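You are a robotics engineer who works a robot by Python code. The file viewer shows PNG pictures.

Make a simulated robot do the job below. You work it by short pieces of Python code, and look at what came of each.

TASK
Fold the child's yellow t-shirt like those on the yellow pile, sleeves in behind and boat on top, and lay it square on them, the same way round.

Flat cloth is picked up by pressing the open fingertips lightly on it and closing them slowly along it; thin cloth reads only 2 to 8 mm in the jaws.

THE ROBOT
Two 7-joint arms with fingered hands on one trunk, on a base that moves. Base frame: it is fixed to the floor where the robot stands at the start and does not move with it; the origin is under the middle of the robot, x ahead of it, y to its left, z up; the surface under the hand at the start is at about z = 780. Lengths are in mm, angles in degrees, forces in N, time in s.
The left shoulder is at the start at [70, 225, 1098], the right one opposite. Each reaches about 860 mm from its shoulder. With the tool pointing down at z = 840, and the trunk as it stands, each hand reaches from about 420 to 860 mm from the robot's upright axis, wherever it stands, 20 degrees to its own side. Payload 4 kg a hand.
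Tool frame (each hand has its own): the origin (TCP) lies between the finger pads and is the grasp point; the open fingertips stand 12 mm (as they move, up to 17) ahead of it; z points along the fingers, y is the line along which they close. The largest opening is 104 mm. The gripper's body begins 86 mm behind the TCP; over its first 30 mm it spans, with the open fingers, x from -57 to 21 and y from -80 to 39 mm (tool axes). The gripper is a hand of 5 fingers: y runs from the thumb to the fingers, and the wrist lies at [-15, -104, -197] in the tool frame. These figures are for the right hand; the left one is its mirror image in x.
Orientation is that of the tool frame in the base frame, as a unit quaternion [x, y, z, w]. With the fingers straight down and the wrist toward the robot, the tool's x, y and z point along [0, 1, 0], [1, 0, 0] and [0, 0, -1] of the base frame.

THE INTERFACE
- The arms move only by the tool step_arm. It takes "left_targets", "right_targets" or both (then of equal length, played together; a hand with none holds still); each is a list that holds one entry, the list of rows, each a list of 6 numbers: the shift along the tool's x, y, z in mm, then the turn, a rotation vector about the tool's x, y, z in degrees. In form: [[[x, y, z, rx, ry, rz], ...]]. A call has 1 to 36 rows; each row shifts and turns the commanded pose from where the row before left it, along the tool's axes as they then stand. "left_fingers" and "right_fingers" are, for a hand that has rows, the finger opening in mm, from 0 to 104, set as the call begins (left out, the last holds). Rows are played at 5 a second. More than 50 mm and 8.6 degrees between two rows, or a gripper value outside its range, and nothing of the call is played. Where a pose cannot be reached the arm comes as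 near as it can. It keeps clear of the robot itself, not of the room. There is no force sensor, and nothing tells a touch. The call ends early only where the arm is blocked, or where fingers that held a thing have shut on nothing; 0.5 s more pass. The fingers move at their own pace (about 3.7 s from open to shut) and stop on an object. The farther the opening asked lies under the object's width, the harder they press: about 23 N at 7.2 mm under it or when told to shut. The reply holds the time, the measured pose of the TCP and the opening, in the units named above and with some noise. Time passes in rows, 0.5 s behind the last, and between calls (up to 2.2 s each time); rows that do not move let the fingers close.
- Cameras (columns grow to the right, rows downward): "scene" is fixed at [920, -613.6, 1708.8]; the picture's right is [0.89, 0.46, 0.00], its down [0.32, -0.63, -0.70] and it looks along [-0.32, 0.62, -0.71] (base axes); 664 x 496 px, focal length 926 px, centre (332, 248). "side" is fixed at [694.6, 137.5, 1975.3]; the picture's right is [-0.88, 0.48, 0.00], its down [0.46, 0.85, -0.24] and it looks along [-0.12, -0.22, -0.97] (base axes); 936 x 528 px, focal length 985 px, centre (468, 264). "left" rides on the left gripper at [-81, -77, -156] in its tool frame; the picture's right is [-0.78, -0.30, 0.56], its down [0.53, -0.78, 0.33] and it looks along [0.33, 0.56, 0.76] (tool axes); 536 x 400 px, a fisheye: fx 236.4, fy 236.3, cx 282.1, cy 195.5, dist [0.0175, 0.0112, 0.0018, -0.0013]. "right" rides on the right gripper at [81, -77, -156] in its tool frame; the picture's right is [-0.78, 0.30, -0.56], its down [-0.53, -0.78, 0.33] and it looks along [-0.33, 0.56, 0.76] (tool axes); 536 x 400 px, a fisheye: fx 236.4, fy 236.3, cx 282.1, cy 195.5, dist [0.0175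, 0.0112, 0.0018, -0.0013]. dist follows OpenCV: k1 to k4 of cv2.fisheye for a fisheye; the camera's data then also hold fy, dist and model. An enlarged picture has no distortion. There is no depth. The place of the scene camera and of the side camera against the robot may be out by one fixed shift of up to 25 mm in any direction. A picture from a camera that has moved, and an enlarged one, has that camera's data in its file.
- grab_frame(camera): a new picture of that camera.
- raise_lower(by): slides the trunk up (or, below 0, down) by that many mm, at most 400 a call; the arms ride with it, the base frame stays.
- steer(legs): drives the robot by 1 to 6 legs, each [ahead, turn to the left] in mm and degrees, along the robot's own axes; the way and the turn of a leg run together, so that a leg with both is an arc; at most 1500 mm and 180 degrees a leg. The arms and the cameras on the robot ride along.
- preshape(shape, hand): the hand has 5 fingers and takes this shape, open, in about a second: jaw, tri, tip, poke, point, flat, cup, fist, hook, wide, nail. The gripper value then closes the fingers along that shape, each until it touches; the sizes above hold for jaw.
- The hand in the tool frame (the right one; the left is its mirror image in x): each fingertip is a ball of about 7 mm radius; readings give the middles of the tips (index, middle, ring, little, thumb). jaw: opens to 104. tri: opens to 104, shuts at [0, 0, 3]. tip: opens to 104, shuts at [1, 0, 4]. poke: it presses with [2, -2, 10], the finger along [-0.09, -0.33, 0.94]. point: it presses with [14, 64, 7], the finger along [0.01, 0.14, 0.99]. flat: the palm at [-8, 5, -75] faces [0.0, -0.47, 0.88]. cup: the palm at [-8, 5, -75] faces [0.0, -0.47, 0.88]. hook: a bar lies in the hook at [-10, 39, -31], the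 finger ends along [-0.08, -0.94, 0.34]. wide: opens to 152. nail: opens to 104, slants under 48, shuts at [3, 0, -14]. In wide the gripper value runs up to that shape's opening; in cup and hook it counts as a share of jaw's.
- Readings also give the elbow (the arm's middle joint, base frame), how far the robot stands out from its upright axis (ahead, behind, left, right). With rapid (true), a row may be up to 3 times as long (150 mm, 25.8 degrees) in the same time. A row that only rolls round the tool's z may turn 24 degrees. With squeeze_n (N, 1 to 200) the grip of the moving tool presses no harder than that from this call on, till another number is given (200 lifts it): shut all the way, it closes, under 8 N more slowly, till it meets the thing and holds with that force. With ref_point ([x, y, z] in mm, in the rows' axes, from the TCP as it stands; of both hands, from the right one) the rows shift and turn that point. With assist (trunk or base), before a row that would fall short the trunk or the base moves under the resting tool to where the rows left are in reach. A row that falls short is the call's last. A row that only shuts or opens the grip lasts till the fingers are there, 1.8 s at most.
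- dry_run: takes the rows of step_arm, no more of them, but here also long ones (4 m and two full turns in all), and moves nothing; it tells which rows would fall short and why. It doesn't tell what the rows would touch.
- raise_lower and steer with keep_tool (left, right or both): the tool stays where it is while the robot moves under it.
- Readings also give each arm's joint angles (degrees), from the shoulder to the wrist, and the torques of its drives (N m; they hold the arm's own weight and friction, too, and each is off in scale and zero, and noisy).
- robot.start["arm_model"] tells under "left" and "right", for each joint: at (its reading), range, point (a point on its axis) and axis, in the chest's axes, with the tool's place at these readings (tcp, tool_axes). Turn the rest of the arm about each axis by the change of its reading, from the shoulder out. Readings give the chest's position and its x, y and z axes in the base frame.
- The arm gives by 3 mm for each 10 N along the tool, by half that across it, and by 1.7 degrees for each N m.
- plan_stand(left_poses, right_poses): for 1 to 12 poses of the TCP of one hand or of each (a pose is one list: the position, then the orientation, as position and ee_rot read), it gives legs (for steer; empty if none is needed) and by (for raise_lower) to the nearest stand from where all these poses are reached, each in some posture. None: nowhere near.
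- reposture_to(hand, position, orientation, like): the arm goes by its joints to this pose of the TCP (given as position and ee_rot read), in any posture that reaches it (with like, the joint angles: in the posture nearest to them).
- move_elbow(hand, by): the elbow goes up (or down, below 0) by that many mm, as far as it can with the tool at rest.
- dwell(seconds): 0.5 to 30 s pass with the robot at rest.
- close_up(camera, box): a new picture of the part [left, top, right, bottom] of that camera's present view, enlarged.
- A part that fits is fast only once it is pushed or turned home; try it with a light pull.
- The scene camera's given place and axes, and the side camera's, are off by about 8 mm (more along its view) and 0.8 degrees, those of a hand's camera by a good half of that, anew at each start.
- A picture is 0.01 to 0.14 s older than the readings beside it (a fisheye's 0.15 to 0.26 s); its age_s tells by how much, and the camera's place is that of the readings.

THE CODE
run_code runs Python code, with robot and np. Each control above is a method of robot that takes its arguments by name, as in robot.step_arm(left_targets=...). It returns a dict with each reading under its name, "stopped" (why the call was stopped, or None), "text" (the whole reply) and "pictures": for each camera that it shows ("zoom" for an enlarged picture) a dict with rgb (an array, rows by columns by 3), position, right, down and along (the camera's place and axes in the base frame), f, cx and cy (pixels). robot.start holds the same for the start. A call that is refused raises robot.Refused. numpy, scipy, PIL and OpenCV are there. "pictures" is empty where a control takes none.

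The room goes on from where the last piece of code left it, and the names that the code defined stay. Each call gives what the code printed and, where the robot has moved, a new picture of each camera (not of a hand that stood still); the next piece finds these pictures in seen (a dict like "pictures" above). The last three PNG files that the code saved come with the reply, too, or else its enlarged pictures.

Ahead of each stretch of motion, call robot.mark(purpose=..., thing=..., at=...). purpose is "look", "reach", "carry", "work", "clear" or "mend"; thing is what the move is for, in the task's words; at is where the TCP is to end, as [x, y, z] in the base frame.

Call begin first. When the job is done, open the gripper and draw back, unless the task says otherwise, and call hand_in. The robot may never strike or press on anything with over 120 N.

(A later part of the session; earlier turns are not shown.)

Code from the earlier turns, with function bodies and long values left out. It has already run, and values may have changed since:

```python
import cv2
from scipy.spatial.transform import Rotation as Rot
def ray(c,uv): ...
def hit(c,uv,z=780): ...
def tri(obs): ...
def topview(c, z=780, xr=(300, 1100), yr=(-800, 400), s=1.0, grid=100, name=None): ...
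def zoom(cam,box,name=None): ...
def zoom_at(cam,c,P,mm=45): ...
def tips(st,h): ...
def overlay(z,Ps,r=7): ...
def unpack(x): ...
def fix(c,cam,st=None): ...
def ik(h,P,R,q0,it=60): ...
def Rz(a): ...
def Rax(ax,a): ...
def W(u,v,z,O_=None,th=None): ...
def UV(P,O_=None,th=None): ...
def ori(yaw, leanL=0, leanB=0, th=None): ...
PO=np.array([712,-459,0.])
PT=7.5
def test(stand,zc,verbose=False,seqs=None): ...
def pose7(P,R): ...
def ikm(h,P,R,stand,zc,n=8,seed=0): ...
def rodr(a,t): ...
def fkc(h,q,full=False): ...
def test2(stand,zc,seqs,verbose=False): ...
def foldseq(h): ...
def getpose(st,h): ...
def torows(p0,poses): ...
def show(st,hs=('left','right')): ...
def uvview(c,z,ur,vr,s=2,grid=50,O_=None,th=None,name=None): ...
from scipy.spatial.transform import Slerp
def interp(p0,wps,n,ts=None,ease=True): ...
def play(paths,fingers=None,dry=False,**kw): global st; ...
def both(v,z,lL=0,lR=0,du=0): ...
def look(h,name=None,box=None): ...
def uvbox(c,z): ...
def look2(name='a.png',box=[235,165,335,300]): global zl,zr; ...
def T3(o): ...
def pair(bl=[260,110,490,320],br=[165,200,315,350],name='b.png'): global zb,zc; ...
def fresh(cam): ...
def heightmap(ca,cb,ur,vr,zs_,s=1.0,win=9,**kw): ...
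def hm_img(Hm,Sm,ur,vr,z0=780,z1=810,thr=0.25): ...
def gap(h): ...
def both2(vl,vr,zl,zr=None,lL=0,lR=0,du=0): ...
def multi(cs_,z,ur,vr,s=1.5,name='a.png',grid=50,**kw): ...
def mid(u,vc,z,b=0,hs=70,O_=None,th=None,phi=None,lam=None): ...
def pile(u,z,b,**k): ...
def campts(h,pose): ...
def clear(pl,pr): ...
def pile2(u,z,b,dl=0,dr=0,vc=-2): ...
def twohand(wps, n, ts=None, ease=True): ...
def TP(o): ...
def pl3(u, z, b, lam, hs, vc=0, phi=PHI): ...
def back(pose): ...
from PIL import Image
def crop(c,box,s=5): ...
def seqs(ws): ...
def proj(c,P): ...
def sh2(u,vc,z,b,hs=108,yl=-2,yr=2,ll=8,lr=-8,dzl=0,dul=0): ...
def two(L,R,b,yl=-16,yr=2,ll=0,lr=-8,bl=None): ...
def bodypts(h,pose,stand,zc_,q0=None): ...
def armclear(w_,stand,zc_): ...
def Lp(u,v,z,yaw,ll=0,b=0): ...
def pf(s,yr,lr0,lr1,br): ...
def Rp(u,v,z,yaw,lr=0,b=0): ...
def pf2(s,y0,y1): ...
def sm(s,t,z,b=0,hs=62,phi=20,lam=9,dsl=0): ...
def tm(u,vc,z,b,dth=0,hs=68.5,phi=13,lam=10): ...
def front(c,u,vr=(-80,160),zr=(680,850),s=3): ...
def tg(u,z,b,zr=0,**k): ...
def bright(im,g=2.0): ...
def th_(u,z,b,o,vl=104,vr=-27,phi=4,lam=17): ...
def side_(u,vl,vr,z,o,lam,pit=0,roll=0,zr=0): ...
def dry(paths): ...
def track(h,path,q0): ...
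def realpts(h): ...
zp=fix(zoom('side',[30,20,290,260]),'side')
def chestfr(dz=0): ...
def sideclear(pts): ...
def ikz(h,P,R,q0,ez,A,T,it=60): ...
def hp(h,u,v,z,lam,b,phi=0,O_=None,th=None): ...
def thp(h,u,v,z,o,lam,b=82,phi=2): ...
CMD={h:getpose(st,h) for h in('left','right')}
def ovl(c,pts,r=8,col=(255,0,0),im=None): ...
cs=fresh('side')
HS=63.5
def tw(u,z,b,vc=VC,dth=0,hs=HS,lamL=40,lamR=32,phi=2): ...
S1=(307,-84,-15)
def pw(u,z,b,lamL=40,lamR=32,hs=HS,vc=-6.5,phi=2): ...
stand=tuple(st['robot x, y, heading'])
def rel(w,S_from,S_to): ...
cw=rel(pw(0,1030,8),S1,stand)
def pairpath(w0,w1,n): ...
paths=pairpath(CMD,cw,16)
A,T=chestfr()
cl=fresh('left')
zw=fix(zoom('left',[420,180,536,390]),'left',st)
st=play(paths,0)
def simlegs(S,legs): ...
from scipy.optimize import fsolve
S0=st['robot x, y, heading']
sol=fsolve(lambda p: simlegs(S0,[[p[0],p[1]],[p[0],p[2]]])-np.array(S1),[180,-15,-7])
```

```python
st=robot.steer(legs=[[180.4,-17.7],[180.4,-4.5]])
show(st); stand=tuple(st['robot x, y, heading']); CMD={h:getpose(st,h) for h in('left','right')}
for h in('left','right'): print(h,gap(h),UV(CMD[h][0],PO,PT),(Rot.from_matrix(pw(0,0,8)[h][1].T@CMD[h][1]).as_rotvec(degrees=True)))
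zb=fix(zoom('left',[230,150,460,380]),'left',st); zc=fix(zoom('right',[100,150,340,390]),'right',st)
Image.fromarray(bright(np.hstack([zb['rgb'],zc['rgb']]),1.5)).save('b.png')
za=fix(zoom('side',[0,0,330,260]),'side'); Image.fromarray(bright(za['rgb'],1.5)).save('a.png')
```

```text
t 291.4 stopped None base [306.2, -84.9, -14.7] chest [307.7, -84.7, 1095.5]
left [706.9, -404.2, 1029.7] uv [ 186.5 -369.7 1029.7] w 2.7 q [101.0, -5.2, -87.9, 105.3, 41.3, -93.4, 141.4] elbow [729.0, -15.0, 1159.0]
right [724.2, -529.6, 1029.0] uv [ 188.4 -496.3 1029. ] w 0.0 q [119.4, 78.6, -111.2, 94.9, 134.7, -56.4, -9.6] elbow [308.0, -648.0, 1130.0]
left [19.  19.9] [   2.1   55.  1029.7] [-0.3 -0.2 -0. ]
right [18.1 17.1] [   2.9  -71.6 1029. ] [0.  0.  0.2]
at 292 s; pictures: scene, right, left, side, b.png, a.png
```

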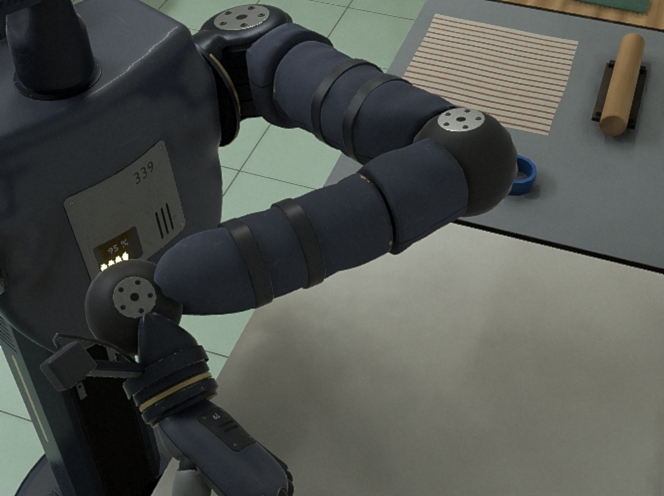

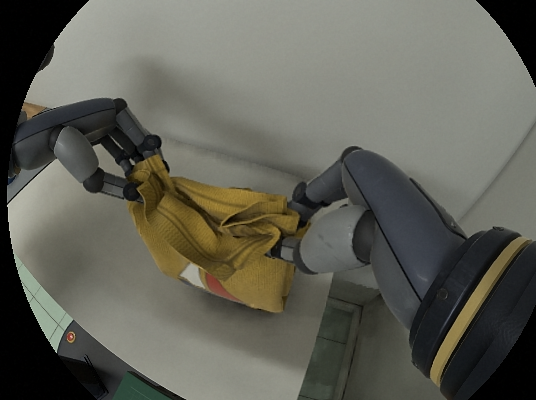

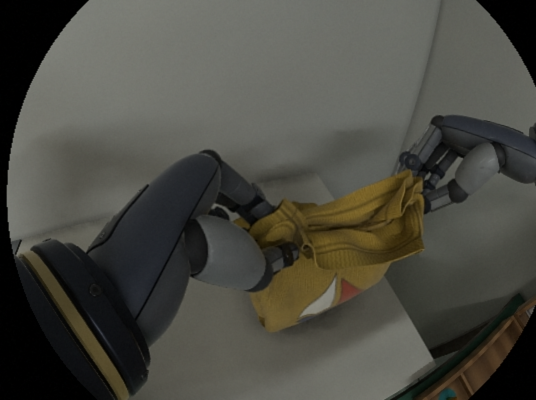

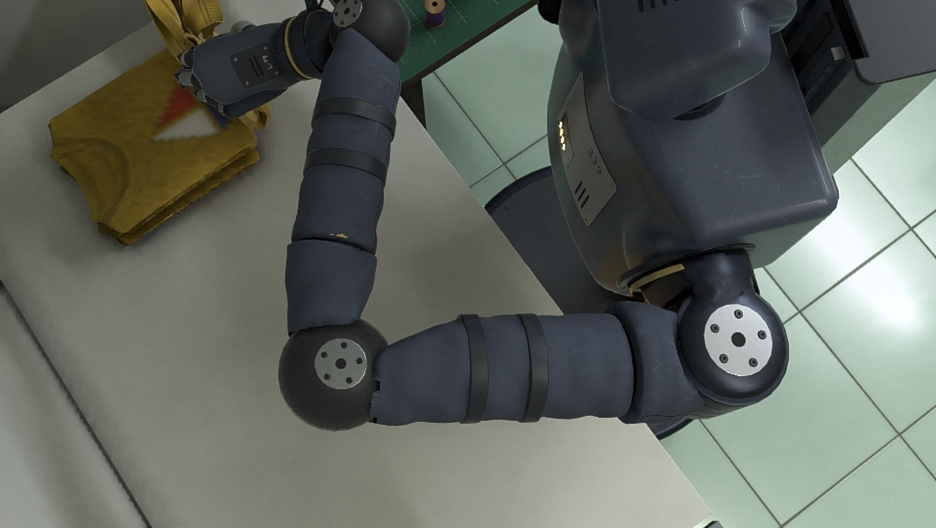

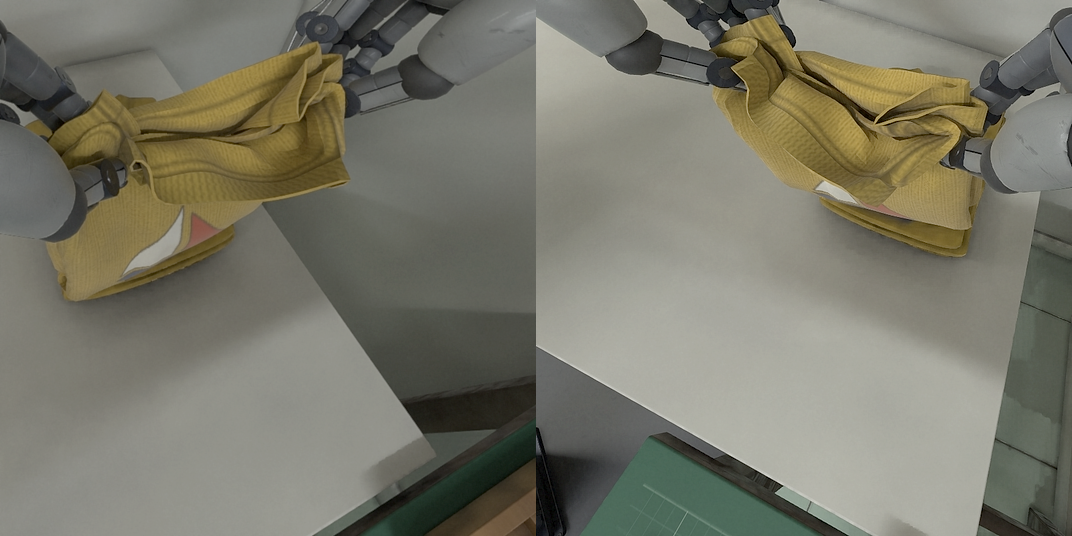

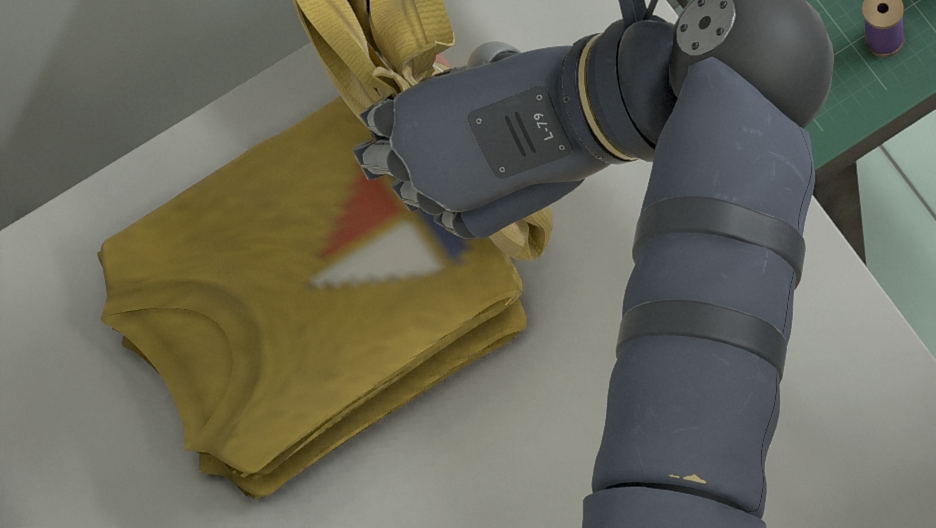

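```python
zf=fix(zoom('left',[370,140,470,260]),'left',st); ze=fix(zoom('right',[210,175,320,285]),'right',st)
Image.fromarray(bright(np.hstack([zf['rgb'],ze['rgb']]),1.6)).save('c.png')
zb=fix(zoom('left',[240,230,400,350]),'left',st); zc=fix(zoom('right',[150,220,310,340]),'right',st)
Image.fromarray(bright(np.hstack([zb['rgb'],zc['rgb']]),1.6)).save('b.png')
print(st['right_fingertips'],st['left_fingertips'],st['right_width'])
```

```text
[[7.4, 6.1, 5.3], [-5.6, 5.4, 5.4], [-28.7, -0.7, -0.2], [-43.5, 1.6, -11.4], [0.3, -10.6, 5.0]] [[-1.3, 9.6, 3.7], [9.9, 7.1, 4.0], [27.3, 2.1, 1.2], [43.9, 2.3, -11.4], [-1.1, -9.2, 0.8]] 0.0
at 294 s; pictures: c.png, b.png
```

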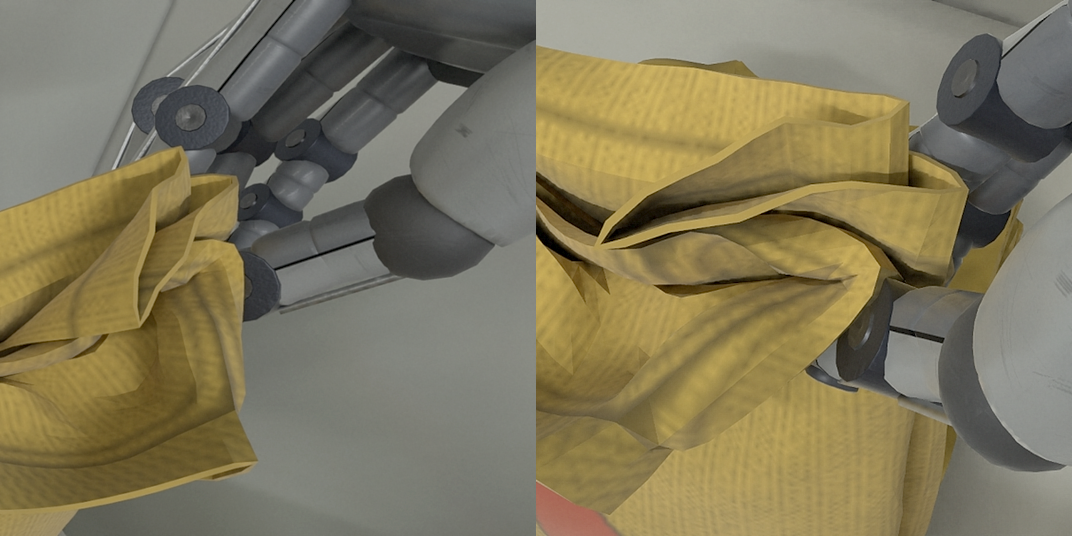

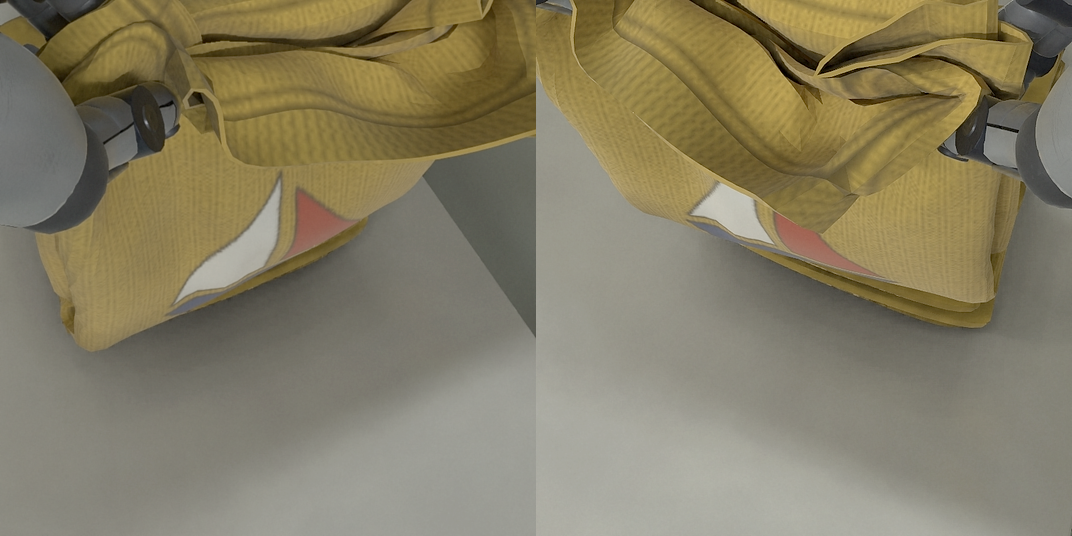

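```python
for n,o in [('white L',[(zb,(172,305)),(zc,(154,214))]),('red R',[(zb,(360,219)),(zc,(361,280))]),('white base R',[(zb,(266,266)),(zc,(238,243))]),('L corner',[(zb,(88,350)),(zc,(104,212))]),('R corner',[(zb,(421,184)),(zc,(449,301))]),('pile bottom R',[(zb,(368,226)),(zc,(448,326))])]:
    print(n,TP(o))
za=fix(zoom('side',[180,60,320,200]),'side'); Image.fromarray(bright(za['rgb'],1.6)).save('a.png')
wd=[pw(-2,1004,8),pw(30,992,3),pw(78,970,-4),pw(122,932,-12),pw(148,893,-18),pw(158,866,-22)]
paths={h:interp(CMD[h],[w[h] for w in wd],24) for h in('left','right')}
print(dry(paths))
for b_ in(-30,-40,-50):
    wd2=wd[:3]+[pw(122,932,b_*0.6),pw(148,893,b_*0.85),pw(158,866,b_)]
    print(b_,dry({h:interp(CMD[h],[w[h] for w in wd2],24) for h in('left','right')}))
```

```text
white L (array([-23.9,  45.3, 901.8]), [0.6, 0.6])
red R (array([-16.4, -51. , 895.8]), [0.8, 0.8])
white base R (array([-23.7,   3.2, 906.3]), [0.8, 0.8])
L corner (array([-22.3,  81. , 873.2]), [0.5, 0.5])
R corner (array([-10.4, -90.4, 893. ]), [0.8, 0.8])
pile bottom R (array([  2.2, -94.8, 813.3]), [1.0, 1.0])
every row is in reach
-30 right hand would fall short: row 24 (row 24: the arm is stretched; short by 4.0 mm and 1.0 degrees; no clear posture reaches the last pose from here; it does with the bas
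-40 right hand would fall short: row 20, 21, 22, 23, 24 (row 20: the arm is stretched; short by 7.0 mm and 2.0 degrees; no clear posture reaches the last pose from here; it d
-50 right hand would fall short: row 18, 19, 20, 21, 22, 23, 24 (row 18: the arm is stretched; short by 7.0 mm and 2.0 degrees; no clear posture reaches the last pose from he
at 294 s; pictures: scene, side, a.png
```

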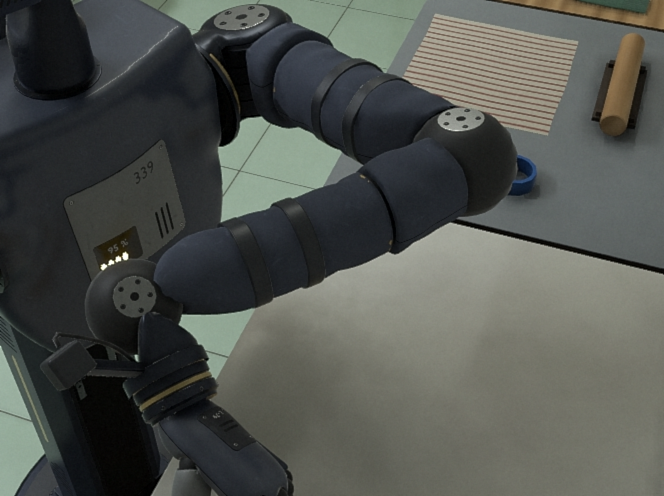

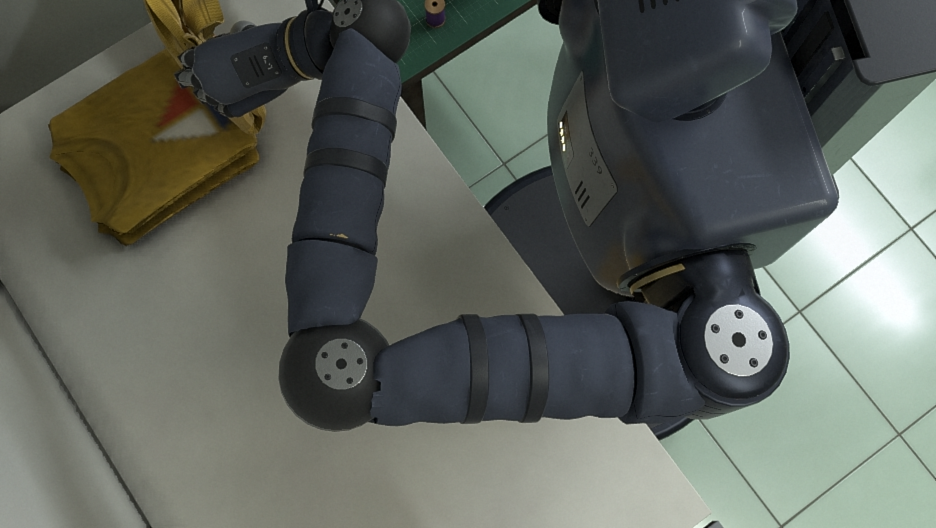

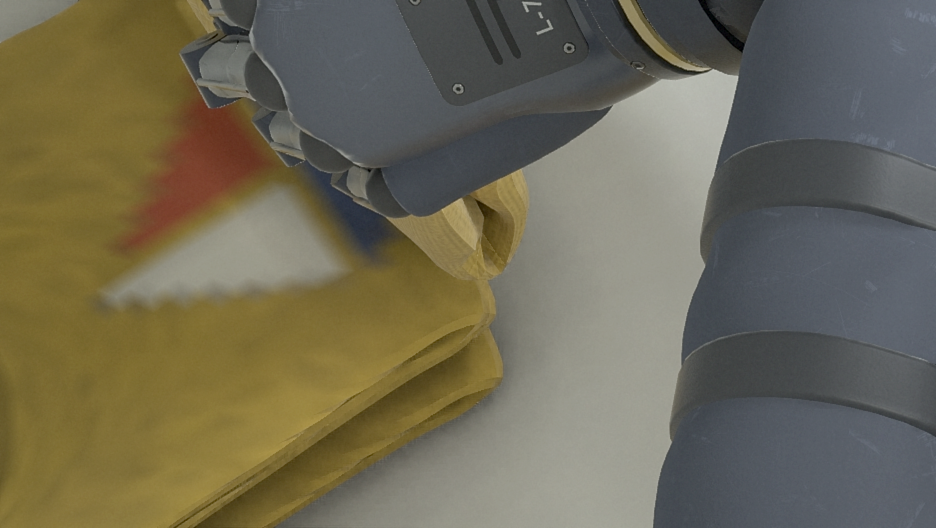

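```python
def pw(u,z,b,lamL=40,lamR=32,hs=HS,vc=-7,phi=2):
    return {'left':hp('left',u,vc+hs,z,lamL,b,phi,PO,PT),'right':hp('right',u,vc-hs,z,lamR,b,phi,PO,PT)}
wd=[pw(3,1003,7),pw(48,987,-1),pw(95,960,-11),pw(122,932,-19)]
paths={h:interp(CMD[h],[w[h] for w in wd],16) for h in('left','right')}
print(dry(paths))
robot.mark(purpose='carry',thing="child's yellow t-shirt",at=[float(x) for x in pw(156,866,-24)['left'][0]])
st=play(paths,0)
for h in('left','right'): print(h,gap(h),UV(st[h+'_position'],PO,PT),st[h+'_joint angles'])
zb=fix(zoom('left',[230,150,480,400]),'left',st); zc=fix(zoom('right',[80,140,340,400]),'right',st)
Image.fromarray(bright(np.hstack([zb['rgb'],zc['rgb']]),1.5)).save('b.png')
za=fix(zoom('side',[0,0,330,260]),'side'); Image.fromarray(bright(za['rgb'],1.5)).save('a.png')
```

```text
every row is in reach
t 298.1 stopped None chest [306.7, -83.9, 1095.2]
left uvz [ 306.4 -365.5  932.7] err [0.  1.7 0.7] rot [ 0.1 -0.2  0.2] w 2.7 elbow [757.0, 59.0, 1076.0] 
   tips z [920.9 914.5 907.2 905.9 927. ] tq [22.84, 0.33, 7.03, 0.25, -0.78, 0.46, -0.03]
right uvz [ 306.6 -493.4  933.1] err [-0.9  0.7  1.1] rot [-0.1 -0.2 -0.3] w 0.0 elbow [504.0, -587.0, 1143.0] 
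   tips z [923.8 917.3 911.8 912.5 925.5] tq [16.91, -0.79, 7.71, -2.04, 0.7, 0.47, 0.22]
["left joints allow a turn about the tool's z of: [170.0, -90.0]", "right joints allow a turn about the tool's z of: [100.0, -40.0]"]
left [19.7 20. ] [122.   58.2 932.7] [86.3, 8.5, -85.1, 88.0, 55.2, -67.1, 124.8]
right [16.5 17.1] [121.1 -69.8 933.1] [102.5, 42.6, -112.8, 54.4, 138.4, -70.8, -7.2]
at 299 s; pictures: scene, right, left, side, b.png, a.png
```

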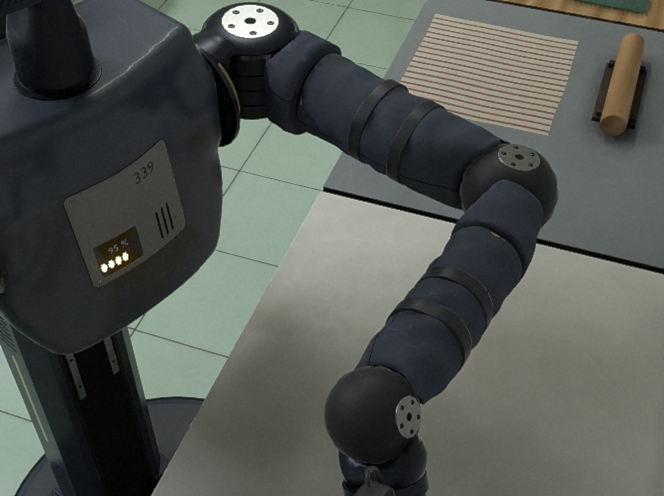

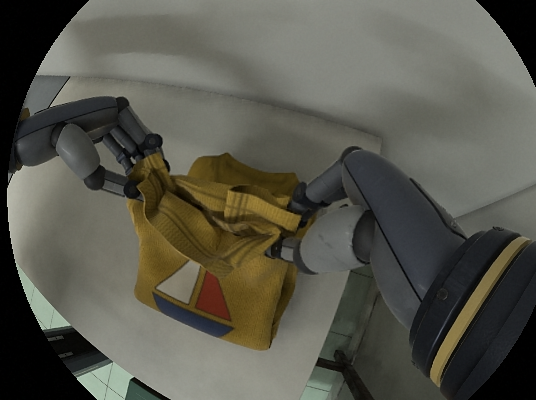

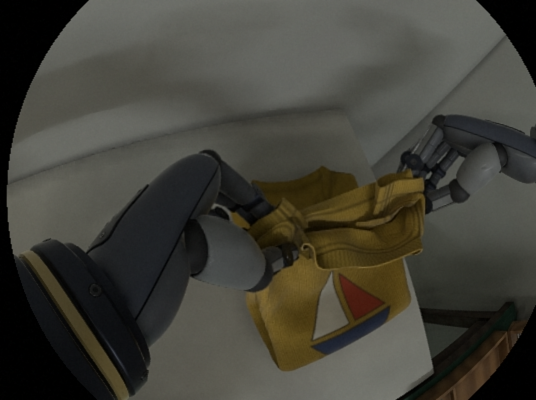

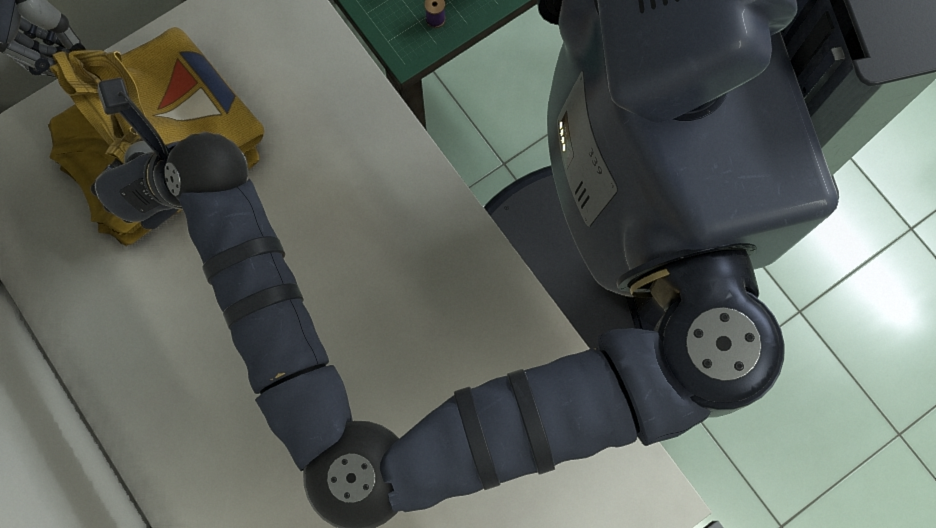

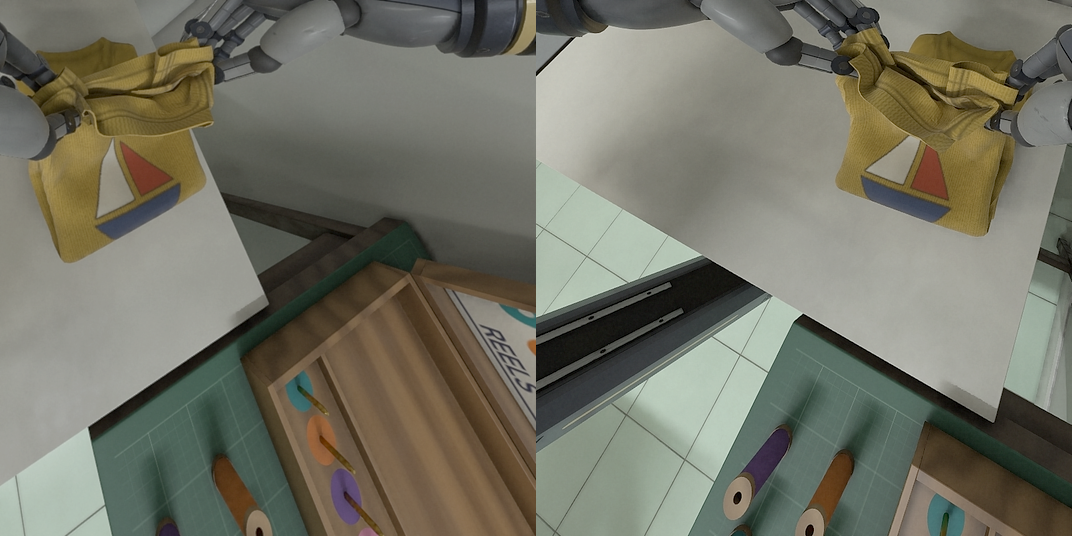

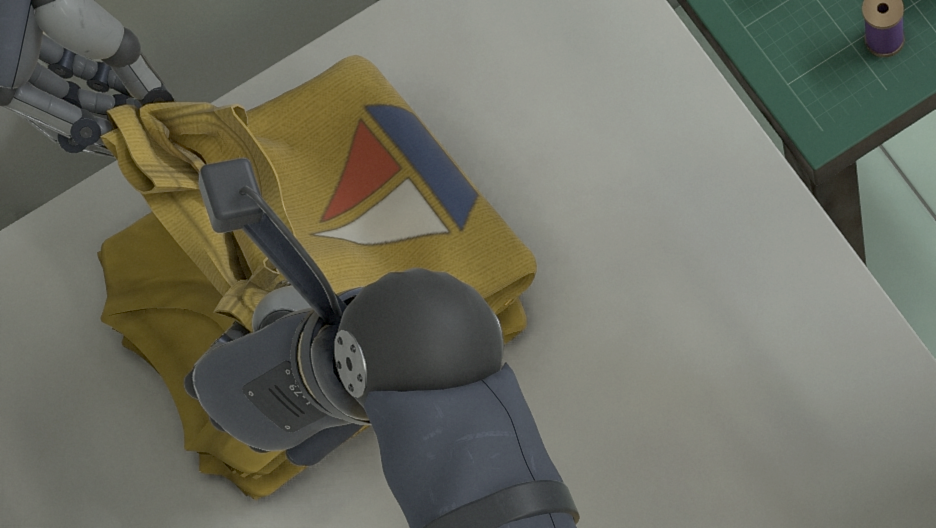

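```python
zb=fix(zoom('left',[235,165,445,375]),'left',st); zc=fix(zoom('right',[110,145,320,355]),'right',st)
Image.fromarray(bright(np.hstack([zb['rgb'],zc['rgb']]),1.5)).save('b.png')
za=fix(zoom('side',[30,10,290,180]),'side'); Image.fromarray(bright(za['rgb'],1.5)).save('a.png')
```

```text
at 301 s; pictures: b.png, a.png
```

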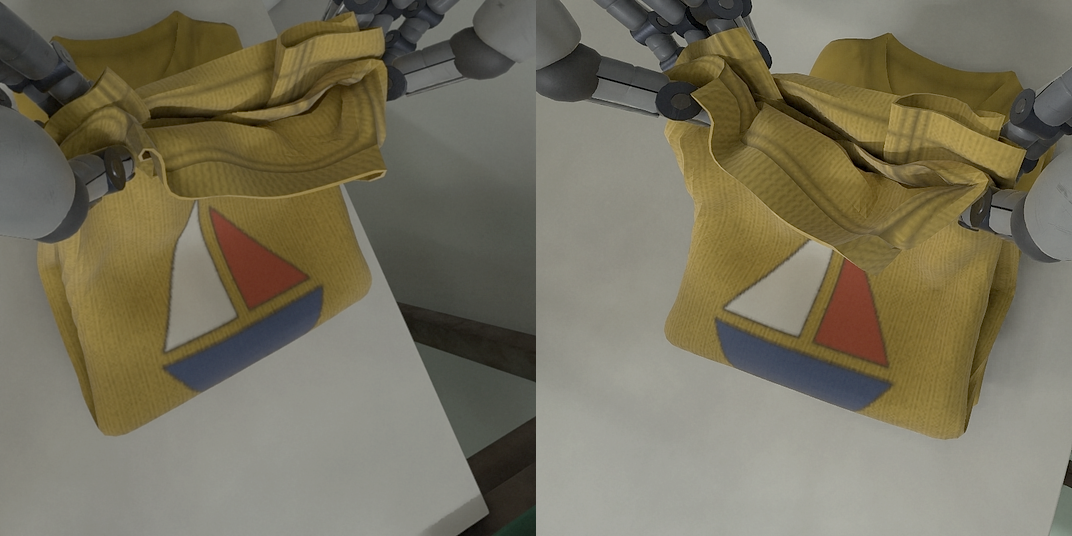

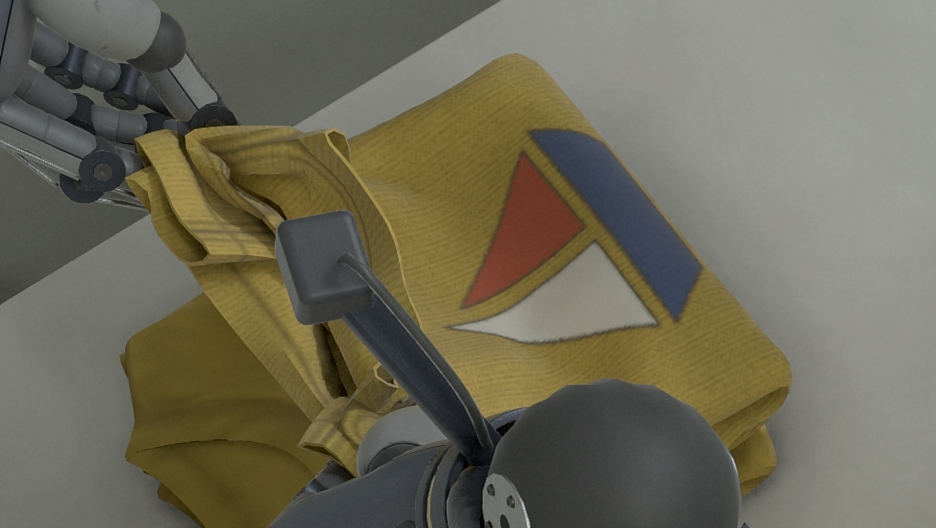

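```python
for n,o in [('white L',[(zb,(166,352)),(zc,(187,308)),(za,(659,324))]),('red R',[(zb,(310,278)),(zc,(353,368)),(za,(526,151))]),('hull L',[(zb,(163,368)),(zc,(178,317)),(za,(678,322))]),('red top',[(zb,(210,206)),(za,(462,308))]),('white top',[(zb,(198,199)),(za,(447,328))]),('L corner',[(zb,(112,435)),(zc,(134,338)),(za,(790,372))]),('R corner',[(zb,(368,290)),(zc,(420,437)),(za,(518,54))]),('R collar tip',[(zb,(386,173)),(zc,(335,274)),(za,(340,130))]),('L collar tip',[(zb,(143,155)),(zc,(154,92))]),('R hem',[(zb,(383,30)),(zc,(490,150)),(za,(135,138))]),('R flap',[(zb,(279,37)),(zc,(355,104)),(za,(207,258))]),('L hem',[(zb,(109,69)),(zc,(211,27)),(za,(300,443))]),('pile tipR',[(zb,(176,11)),(za,(126,457))])]:
    print(n,TP(o))
for h in('left','right'): print(h,np.array([UV(t,PO,PT) for t in tips(st,h)]).round())
```

```text
white L (array([ 19.7,  48.2, 879.4]), [0.5, 0.4, 0.2])
red R (array([ 22.5, -46.1, 873.2]), [0.4, 0.2, 0.2])
hull L (array([ 13.5,  51.4, 878. ]), [0.7, 0.6, 0.2])
red top (array([ 77.1,   1.5, 884.2]), [0.2, 0.2])
white top (array([ 84.8,  14.8, 903.1]), [0.6, 0.6])
L corner (array([-12.1,  82.7, 856. ]), [1.2, 0.4, 1.1])
R corner (array([  1.4, -89.3, 860.9]), [2.5, 0.7, 1.9])
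R collar tip (array([ 75.2, -42. , 961.9]), [1.6, 0.4, 1.6])
L collar tip (array([111.9,  53.6, 966.5]), [1.7, 1.7])
R hem (array([135.2, -80.7, 960.3]), [1.3, 0.8, 0.9])
R flap (array([138.6, -23.7, 962.8]), [3.4, 2.8, 1.0])
L hem (array([148. ,  52.8, 958.4]), [1.3, 1.3, 0.8])
pile tipR (array([217.7, -50.6, 829.9]), [1.2, 1.2])
left [[130.  55. 928.]
 [126.  63. 921.]
 [119.  78. 914.]
 [119.  99. 913.]
 [112.  56. 934.]]
right [[ 125.  -61.  931.]
 [ 124.  -72.  924.]
 [ 117.  -94.  919.]
 [ 120. -113.  920.]
 [ 110.  -67.  932.]]
at 301 s; pictures: none, as the robot has not moved
```

```python
wd=[pw(144,902,-24,hs=65),pw(158,869,-27,hs=66.5)]
paths={h:interp(CMD[h],[w[h] for w in wd],8) for h in('left','right')}
d=dry(paths); print(d)
if 'every row' in d:
    st=play(paths,0)
    for h in('left','right'): print(h,gap(h),UV(st[h+'_position'],PO,PT),st[h+'_joint angles'],np.array([UV(t,PO,PT) for t in tips(st,h)]).round())
    zb=fix(zoom('left',[235,165,475,400]),'left',st); zc=fix(zoom('right',[80,145,330,395]),'right',st)
    Image.fromarray(bright(np.hstack([zb['rgb'],zc['rgb']]),1.5)).save('b.png')
    za=fix(zoom('side',[0,10,300,260]),'side'); Image.fromarray(bright(za['rgb'],1.5)).save('a.png')
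```

```text
every row is in reach
t 305.4 stopped None chest [306.5, -83.8, 1095.5]
left uvz [ 342.5 -362.1  870.6] err [0.1 1.7 1.6] rot [-0.3 -0.2  0.1] w 2.7 elbow [754.0, 64.0, 1040.0] 
   tips z [857.7 852.  845.7 844.4 866. ] tq [23.4, -0.82, 6.27, 0.47, -0.46, 0.39, -0.05]
right uvz [ 342.9 -495.4  869.8] err [-0.7  1.4  0.8] rot [ 0.  -0.  -0.1] w 0.0 elbow [592.0, -500.0, 1084.0] 
   tips z [860.  853.6 849.3 849.5 863.8] tq [19.45, 1.04, 3.76, -2.32, 0.51, 0.28, 0.25]
["left joints allow a turn about the tool's z of: [130.0, -70.0]", "right joints allow a turn about the tool's z of: [60.0, 0.0]"]
left [18.4 18.8] [158.1  61.2 870.6] [79.9, 9.2, -85.1, 77.6, 61.0, -59.0, 115.7] [[166.  58. 865.]
 [161.  66. 859.]
 [153.  81. 853.]
 [153. 102. 851.]
 [150.  60. 873.]]
right [16.5 17.1] [157.3 -72.1 869.8] [89.1, 21.5, -110.2, 15.7, 139.7, -85.3, -16.6] [[ 161.  -63.  867.]
 [ 159.  -74.  861.]
 [ 151.  -97.  856.]
 [ 154. -115.  856.]
 [ 146.  -69.  871.]]
at 306 s; pictures: scene, right, left, side, b.png, a.png
```

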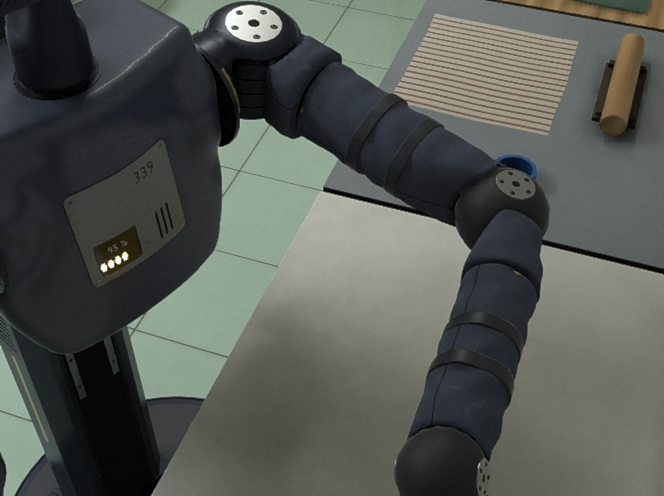

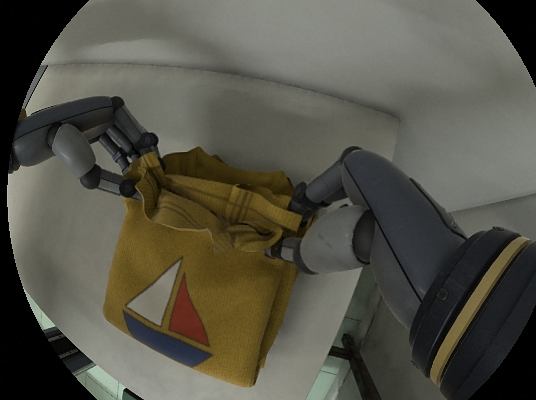

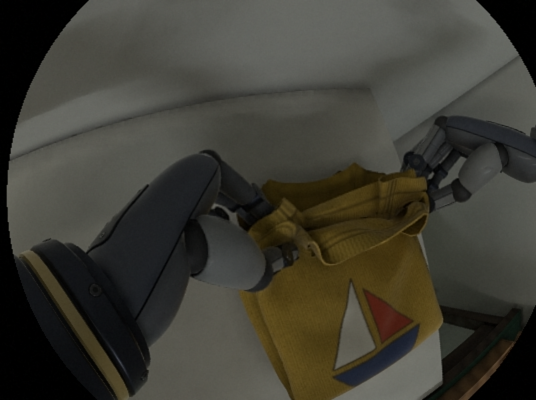

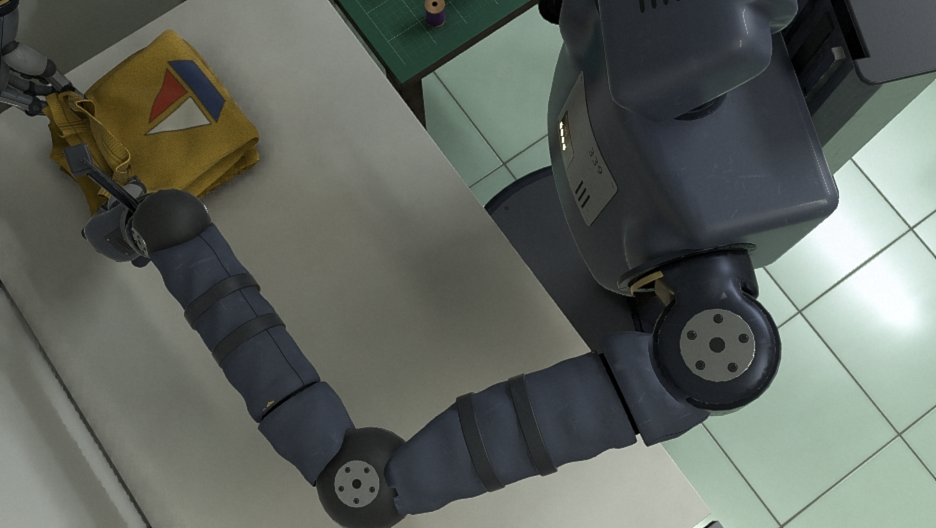

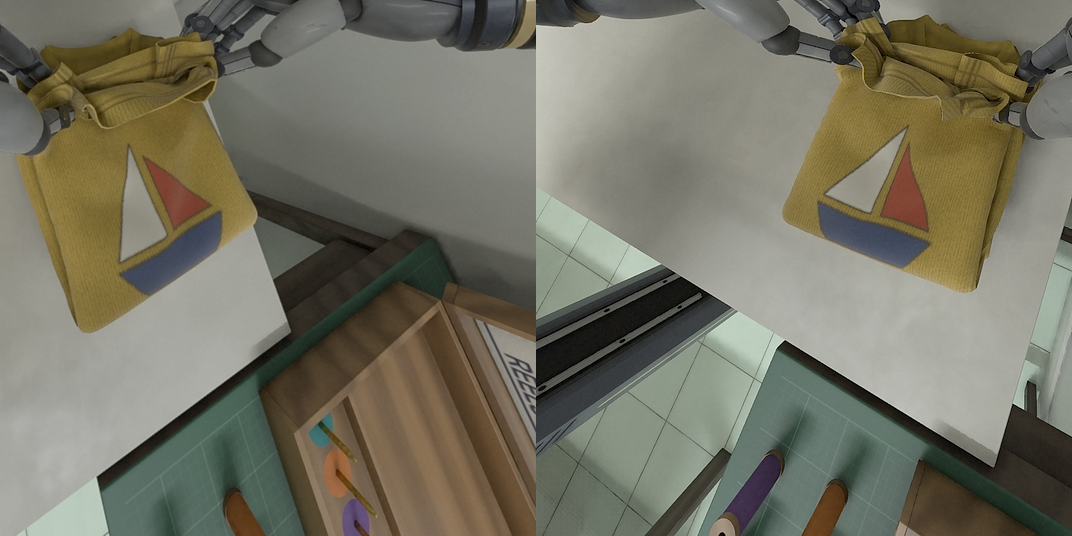

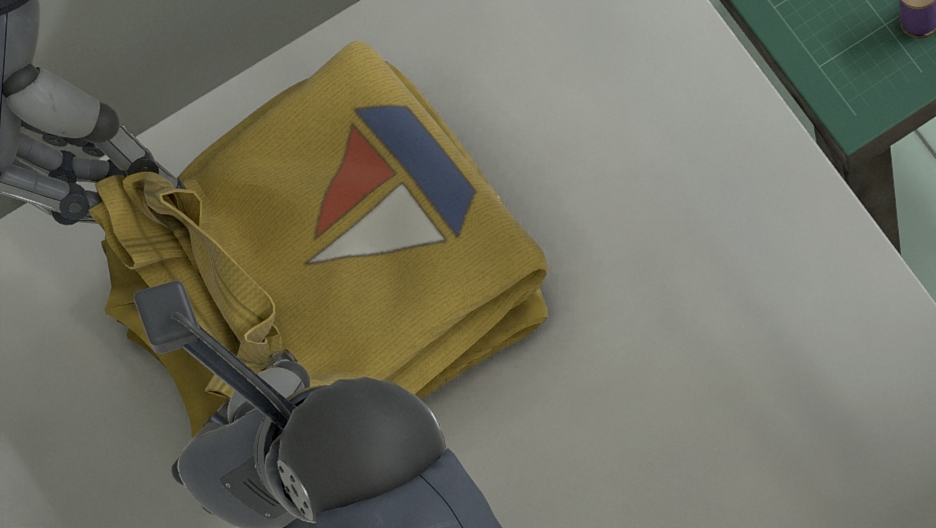

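```python
for n,o in [('white L',[(zb,(120,262)),(zc,(288,196)),(za,(445,241))]),('red R',[(zb,(211,204)),(zc,(393,231)),(za,(353,124))]),('white top',[(zb,(128,144)),(zc,(371,126)),(za,(307,263))]),('L corner',[(zb,(84,331)),(zc,(249,217)),(za,(546,264))]),('R corner',[(zb,(254,220)),(zc,(434,291)),(za,(358,42))]),('R collar tip',[(zb,(212,96)),(zc,(403,112)),(za,(201,192))])]:
    print(n,TP(o))
cs=fresh('side'); zz=fix(zoom('side',[20,10,290,260]),'side')
multi([zz,zp],855,(-40,250),(-130,130),2,'a.png',50,O_=PO,th=PT)
def tp_(h,u,v,z,o,lam,b,phi=2):
    P,R=hp(h,u,v,z,lam,b,phi,PO,PT); return (P-R@np.array([0,-(o/2+8),2.8]),R)
for o,b,u,lam in[(60,-10,152,30),(60,-5,155,30),(70,0,155,30),(60,-15,150,22),(50,-15,150,30)]:
    w={'left':tp_('left',u,62,878,o,40,b),'right':tp_('right',u,-72,878,o,lam,b)}
    print(o,b,u,lam,UV(w['right'][0],PO,PT),dry({h:interp(CMD[h],[w[h]],10) for h in w})[:110])
```

```text
white L (array([ 35.3,  48.9, 875.6]), [0.6, 1.5, 1.6])
red R (array([ 40.3, -44.4, 870.9]), [0.5, 0.6, 0.7])
white top (array([106.2,   9.1, 862.5]), [0.8, 0.5, 0.8])
L corner (array([ -3.7,  86.1, 861.6]), [1.2, 1.0, 2.1])
R corner (array([  9.6, -89. , 864.8]), [2.6, 1.1, 2.0])
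R collar tip (array([133.4, -34.8, 916.2]), [3.0, 3.3, 4.8])
60 -10 152 30 [189.9 -72.3 874.4] every row is in reach
60 -5 155 30 [193.1 -72.3 877.8] every row is in reach
70 0 155 30 [198.  -72.1 881.2] every row is in reach
60 -15 150 22 [187.5 -71.8 871.2] every row is in reach
50 -15 150 30 [182.6 -72.4 872.4] every row is in reach
at 306 s; pictures: scene, side, a.png
```

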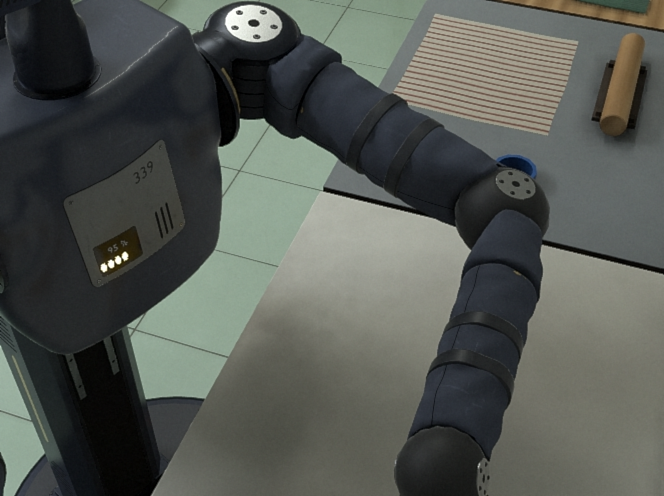

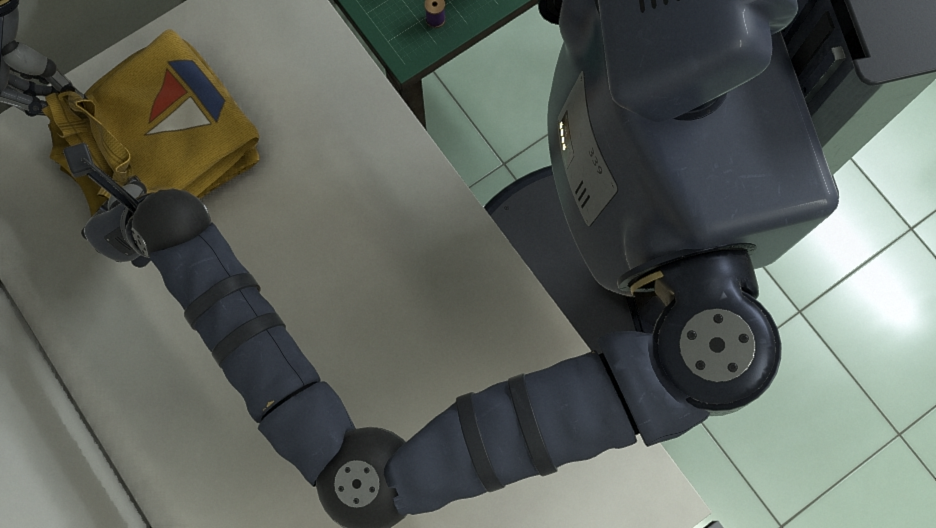

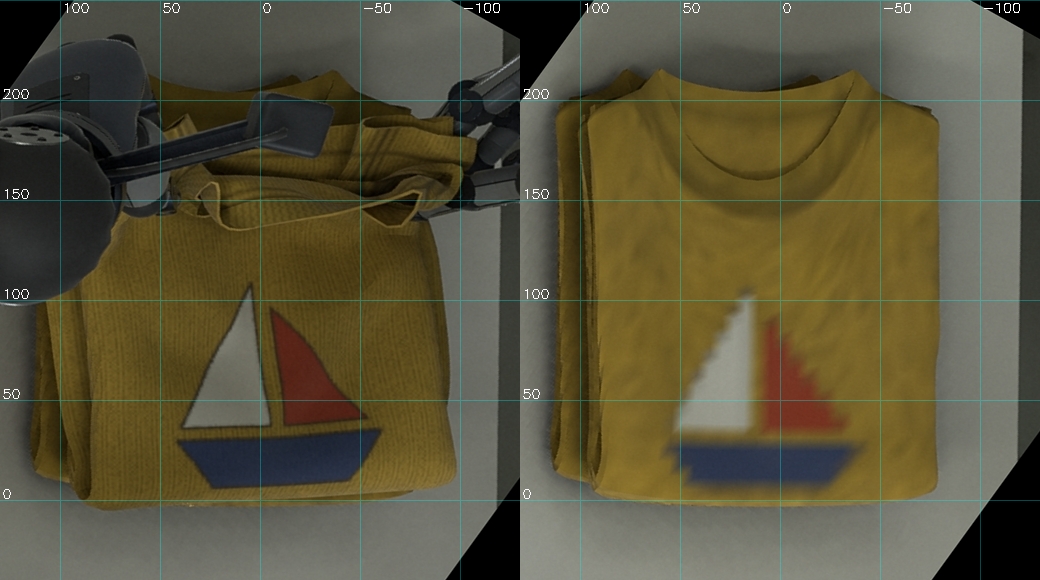

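```python
w={'left':tp_('left',154,63,881,68,40,-8),'right':tp_('right',152,-73,880,68,31,-8)}
paths={h:[CMD[h]]*2+interp(CMD[h],[w[h]],9,ease=False) for h in w}
d=dry(paths); print(d)
if 'every row' in d:
    robot.mark(purpose='clear',thing="child's yellow t-shirt",at=[float(x) for x in w['left'][0]])
    st=play(paths,68)
    for h in('left','right'): print(h,gap(h),UV(st[h+'_position'],PO,PT),st[h+'_joint angles'],np.array([UV(t,PO,PT) for t in tips(st,h)]).round())
    zb=fix(zoom('left',[225,160,475,400]),'left',st); zc=fix(zoom('right',[80,150,330,400]),'right',st)
    Image.fromarray(bright(np.hstack([zb['rgb'],zc['rgb']]),1.5)).save('b.png')
    za=fix(zoom('side',[0,10,300,260]),'side'); Image.fromarray(bright(za['rgb'],1.5)).save('a.png')
```

```text
every row is in reach
t 308.8 stopped None chest [306.4, -84.0, 1095.5]
left uvz [ 379.5 -358.6  879.6] err [-0.8  0.7  1.4] rot [0.2 0.2 0.3] w 68.7 elbow [756.0, 67.0, 1048.0] 
   tips z [869.4 858.  850.9 850.3 875.4] tq [24.41, -0.58, 6.56, 0.33, -1.1, 0.3, -0.02]
right uvz [ 378.1 -495.   878. ] err [-1.5  1.2  0.7] rot [ 0.  -0.3 -0.1] w 68.7 elbow [551.0, -552.0, 1091.0] 
   tips z [865.6 856.8 852.1 854.8 873.3] tq [18.62, 1.03, 6.19, -1.52, 0.71, 0.62, 0.25]
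["left joints allow a turn about the tool's z of: [140.0, -80.0]", "right joints allow a turn about the tool's z of: [80.0, -10.0]"]
left [83.9 83.5] [195.2  64.4 879.6] [81.6, 9.9, -89.6, 80.8, 42.6, -58.3, 120.0] [[236.  55. 876.]
 [235.  69. 865.]
 [235.  84. 858.]
 [234. 102. 857.]
 [153.  64. 882.]]
right [83.5 83.6] [192.6 -71.9 878. ] [90.0, 33.1, -103.5, 37.6, 139.8, -64.0, -20.5] [[ 233.  -64.  873.]
 [ 232.  -78.  864.]
 [ 233.  -94.  859.]
 [ 235. -115.  862.]
 [ 151.  -71.  880.]]
at 309 s; pictures: scene, right, left, side, b.png, a.png
```

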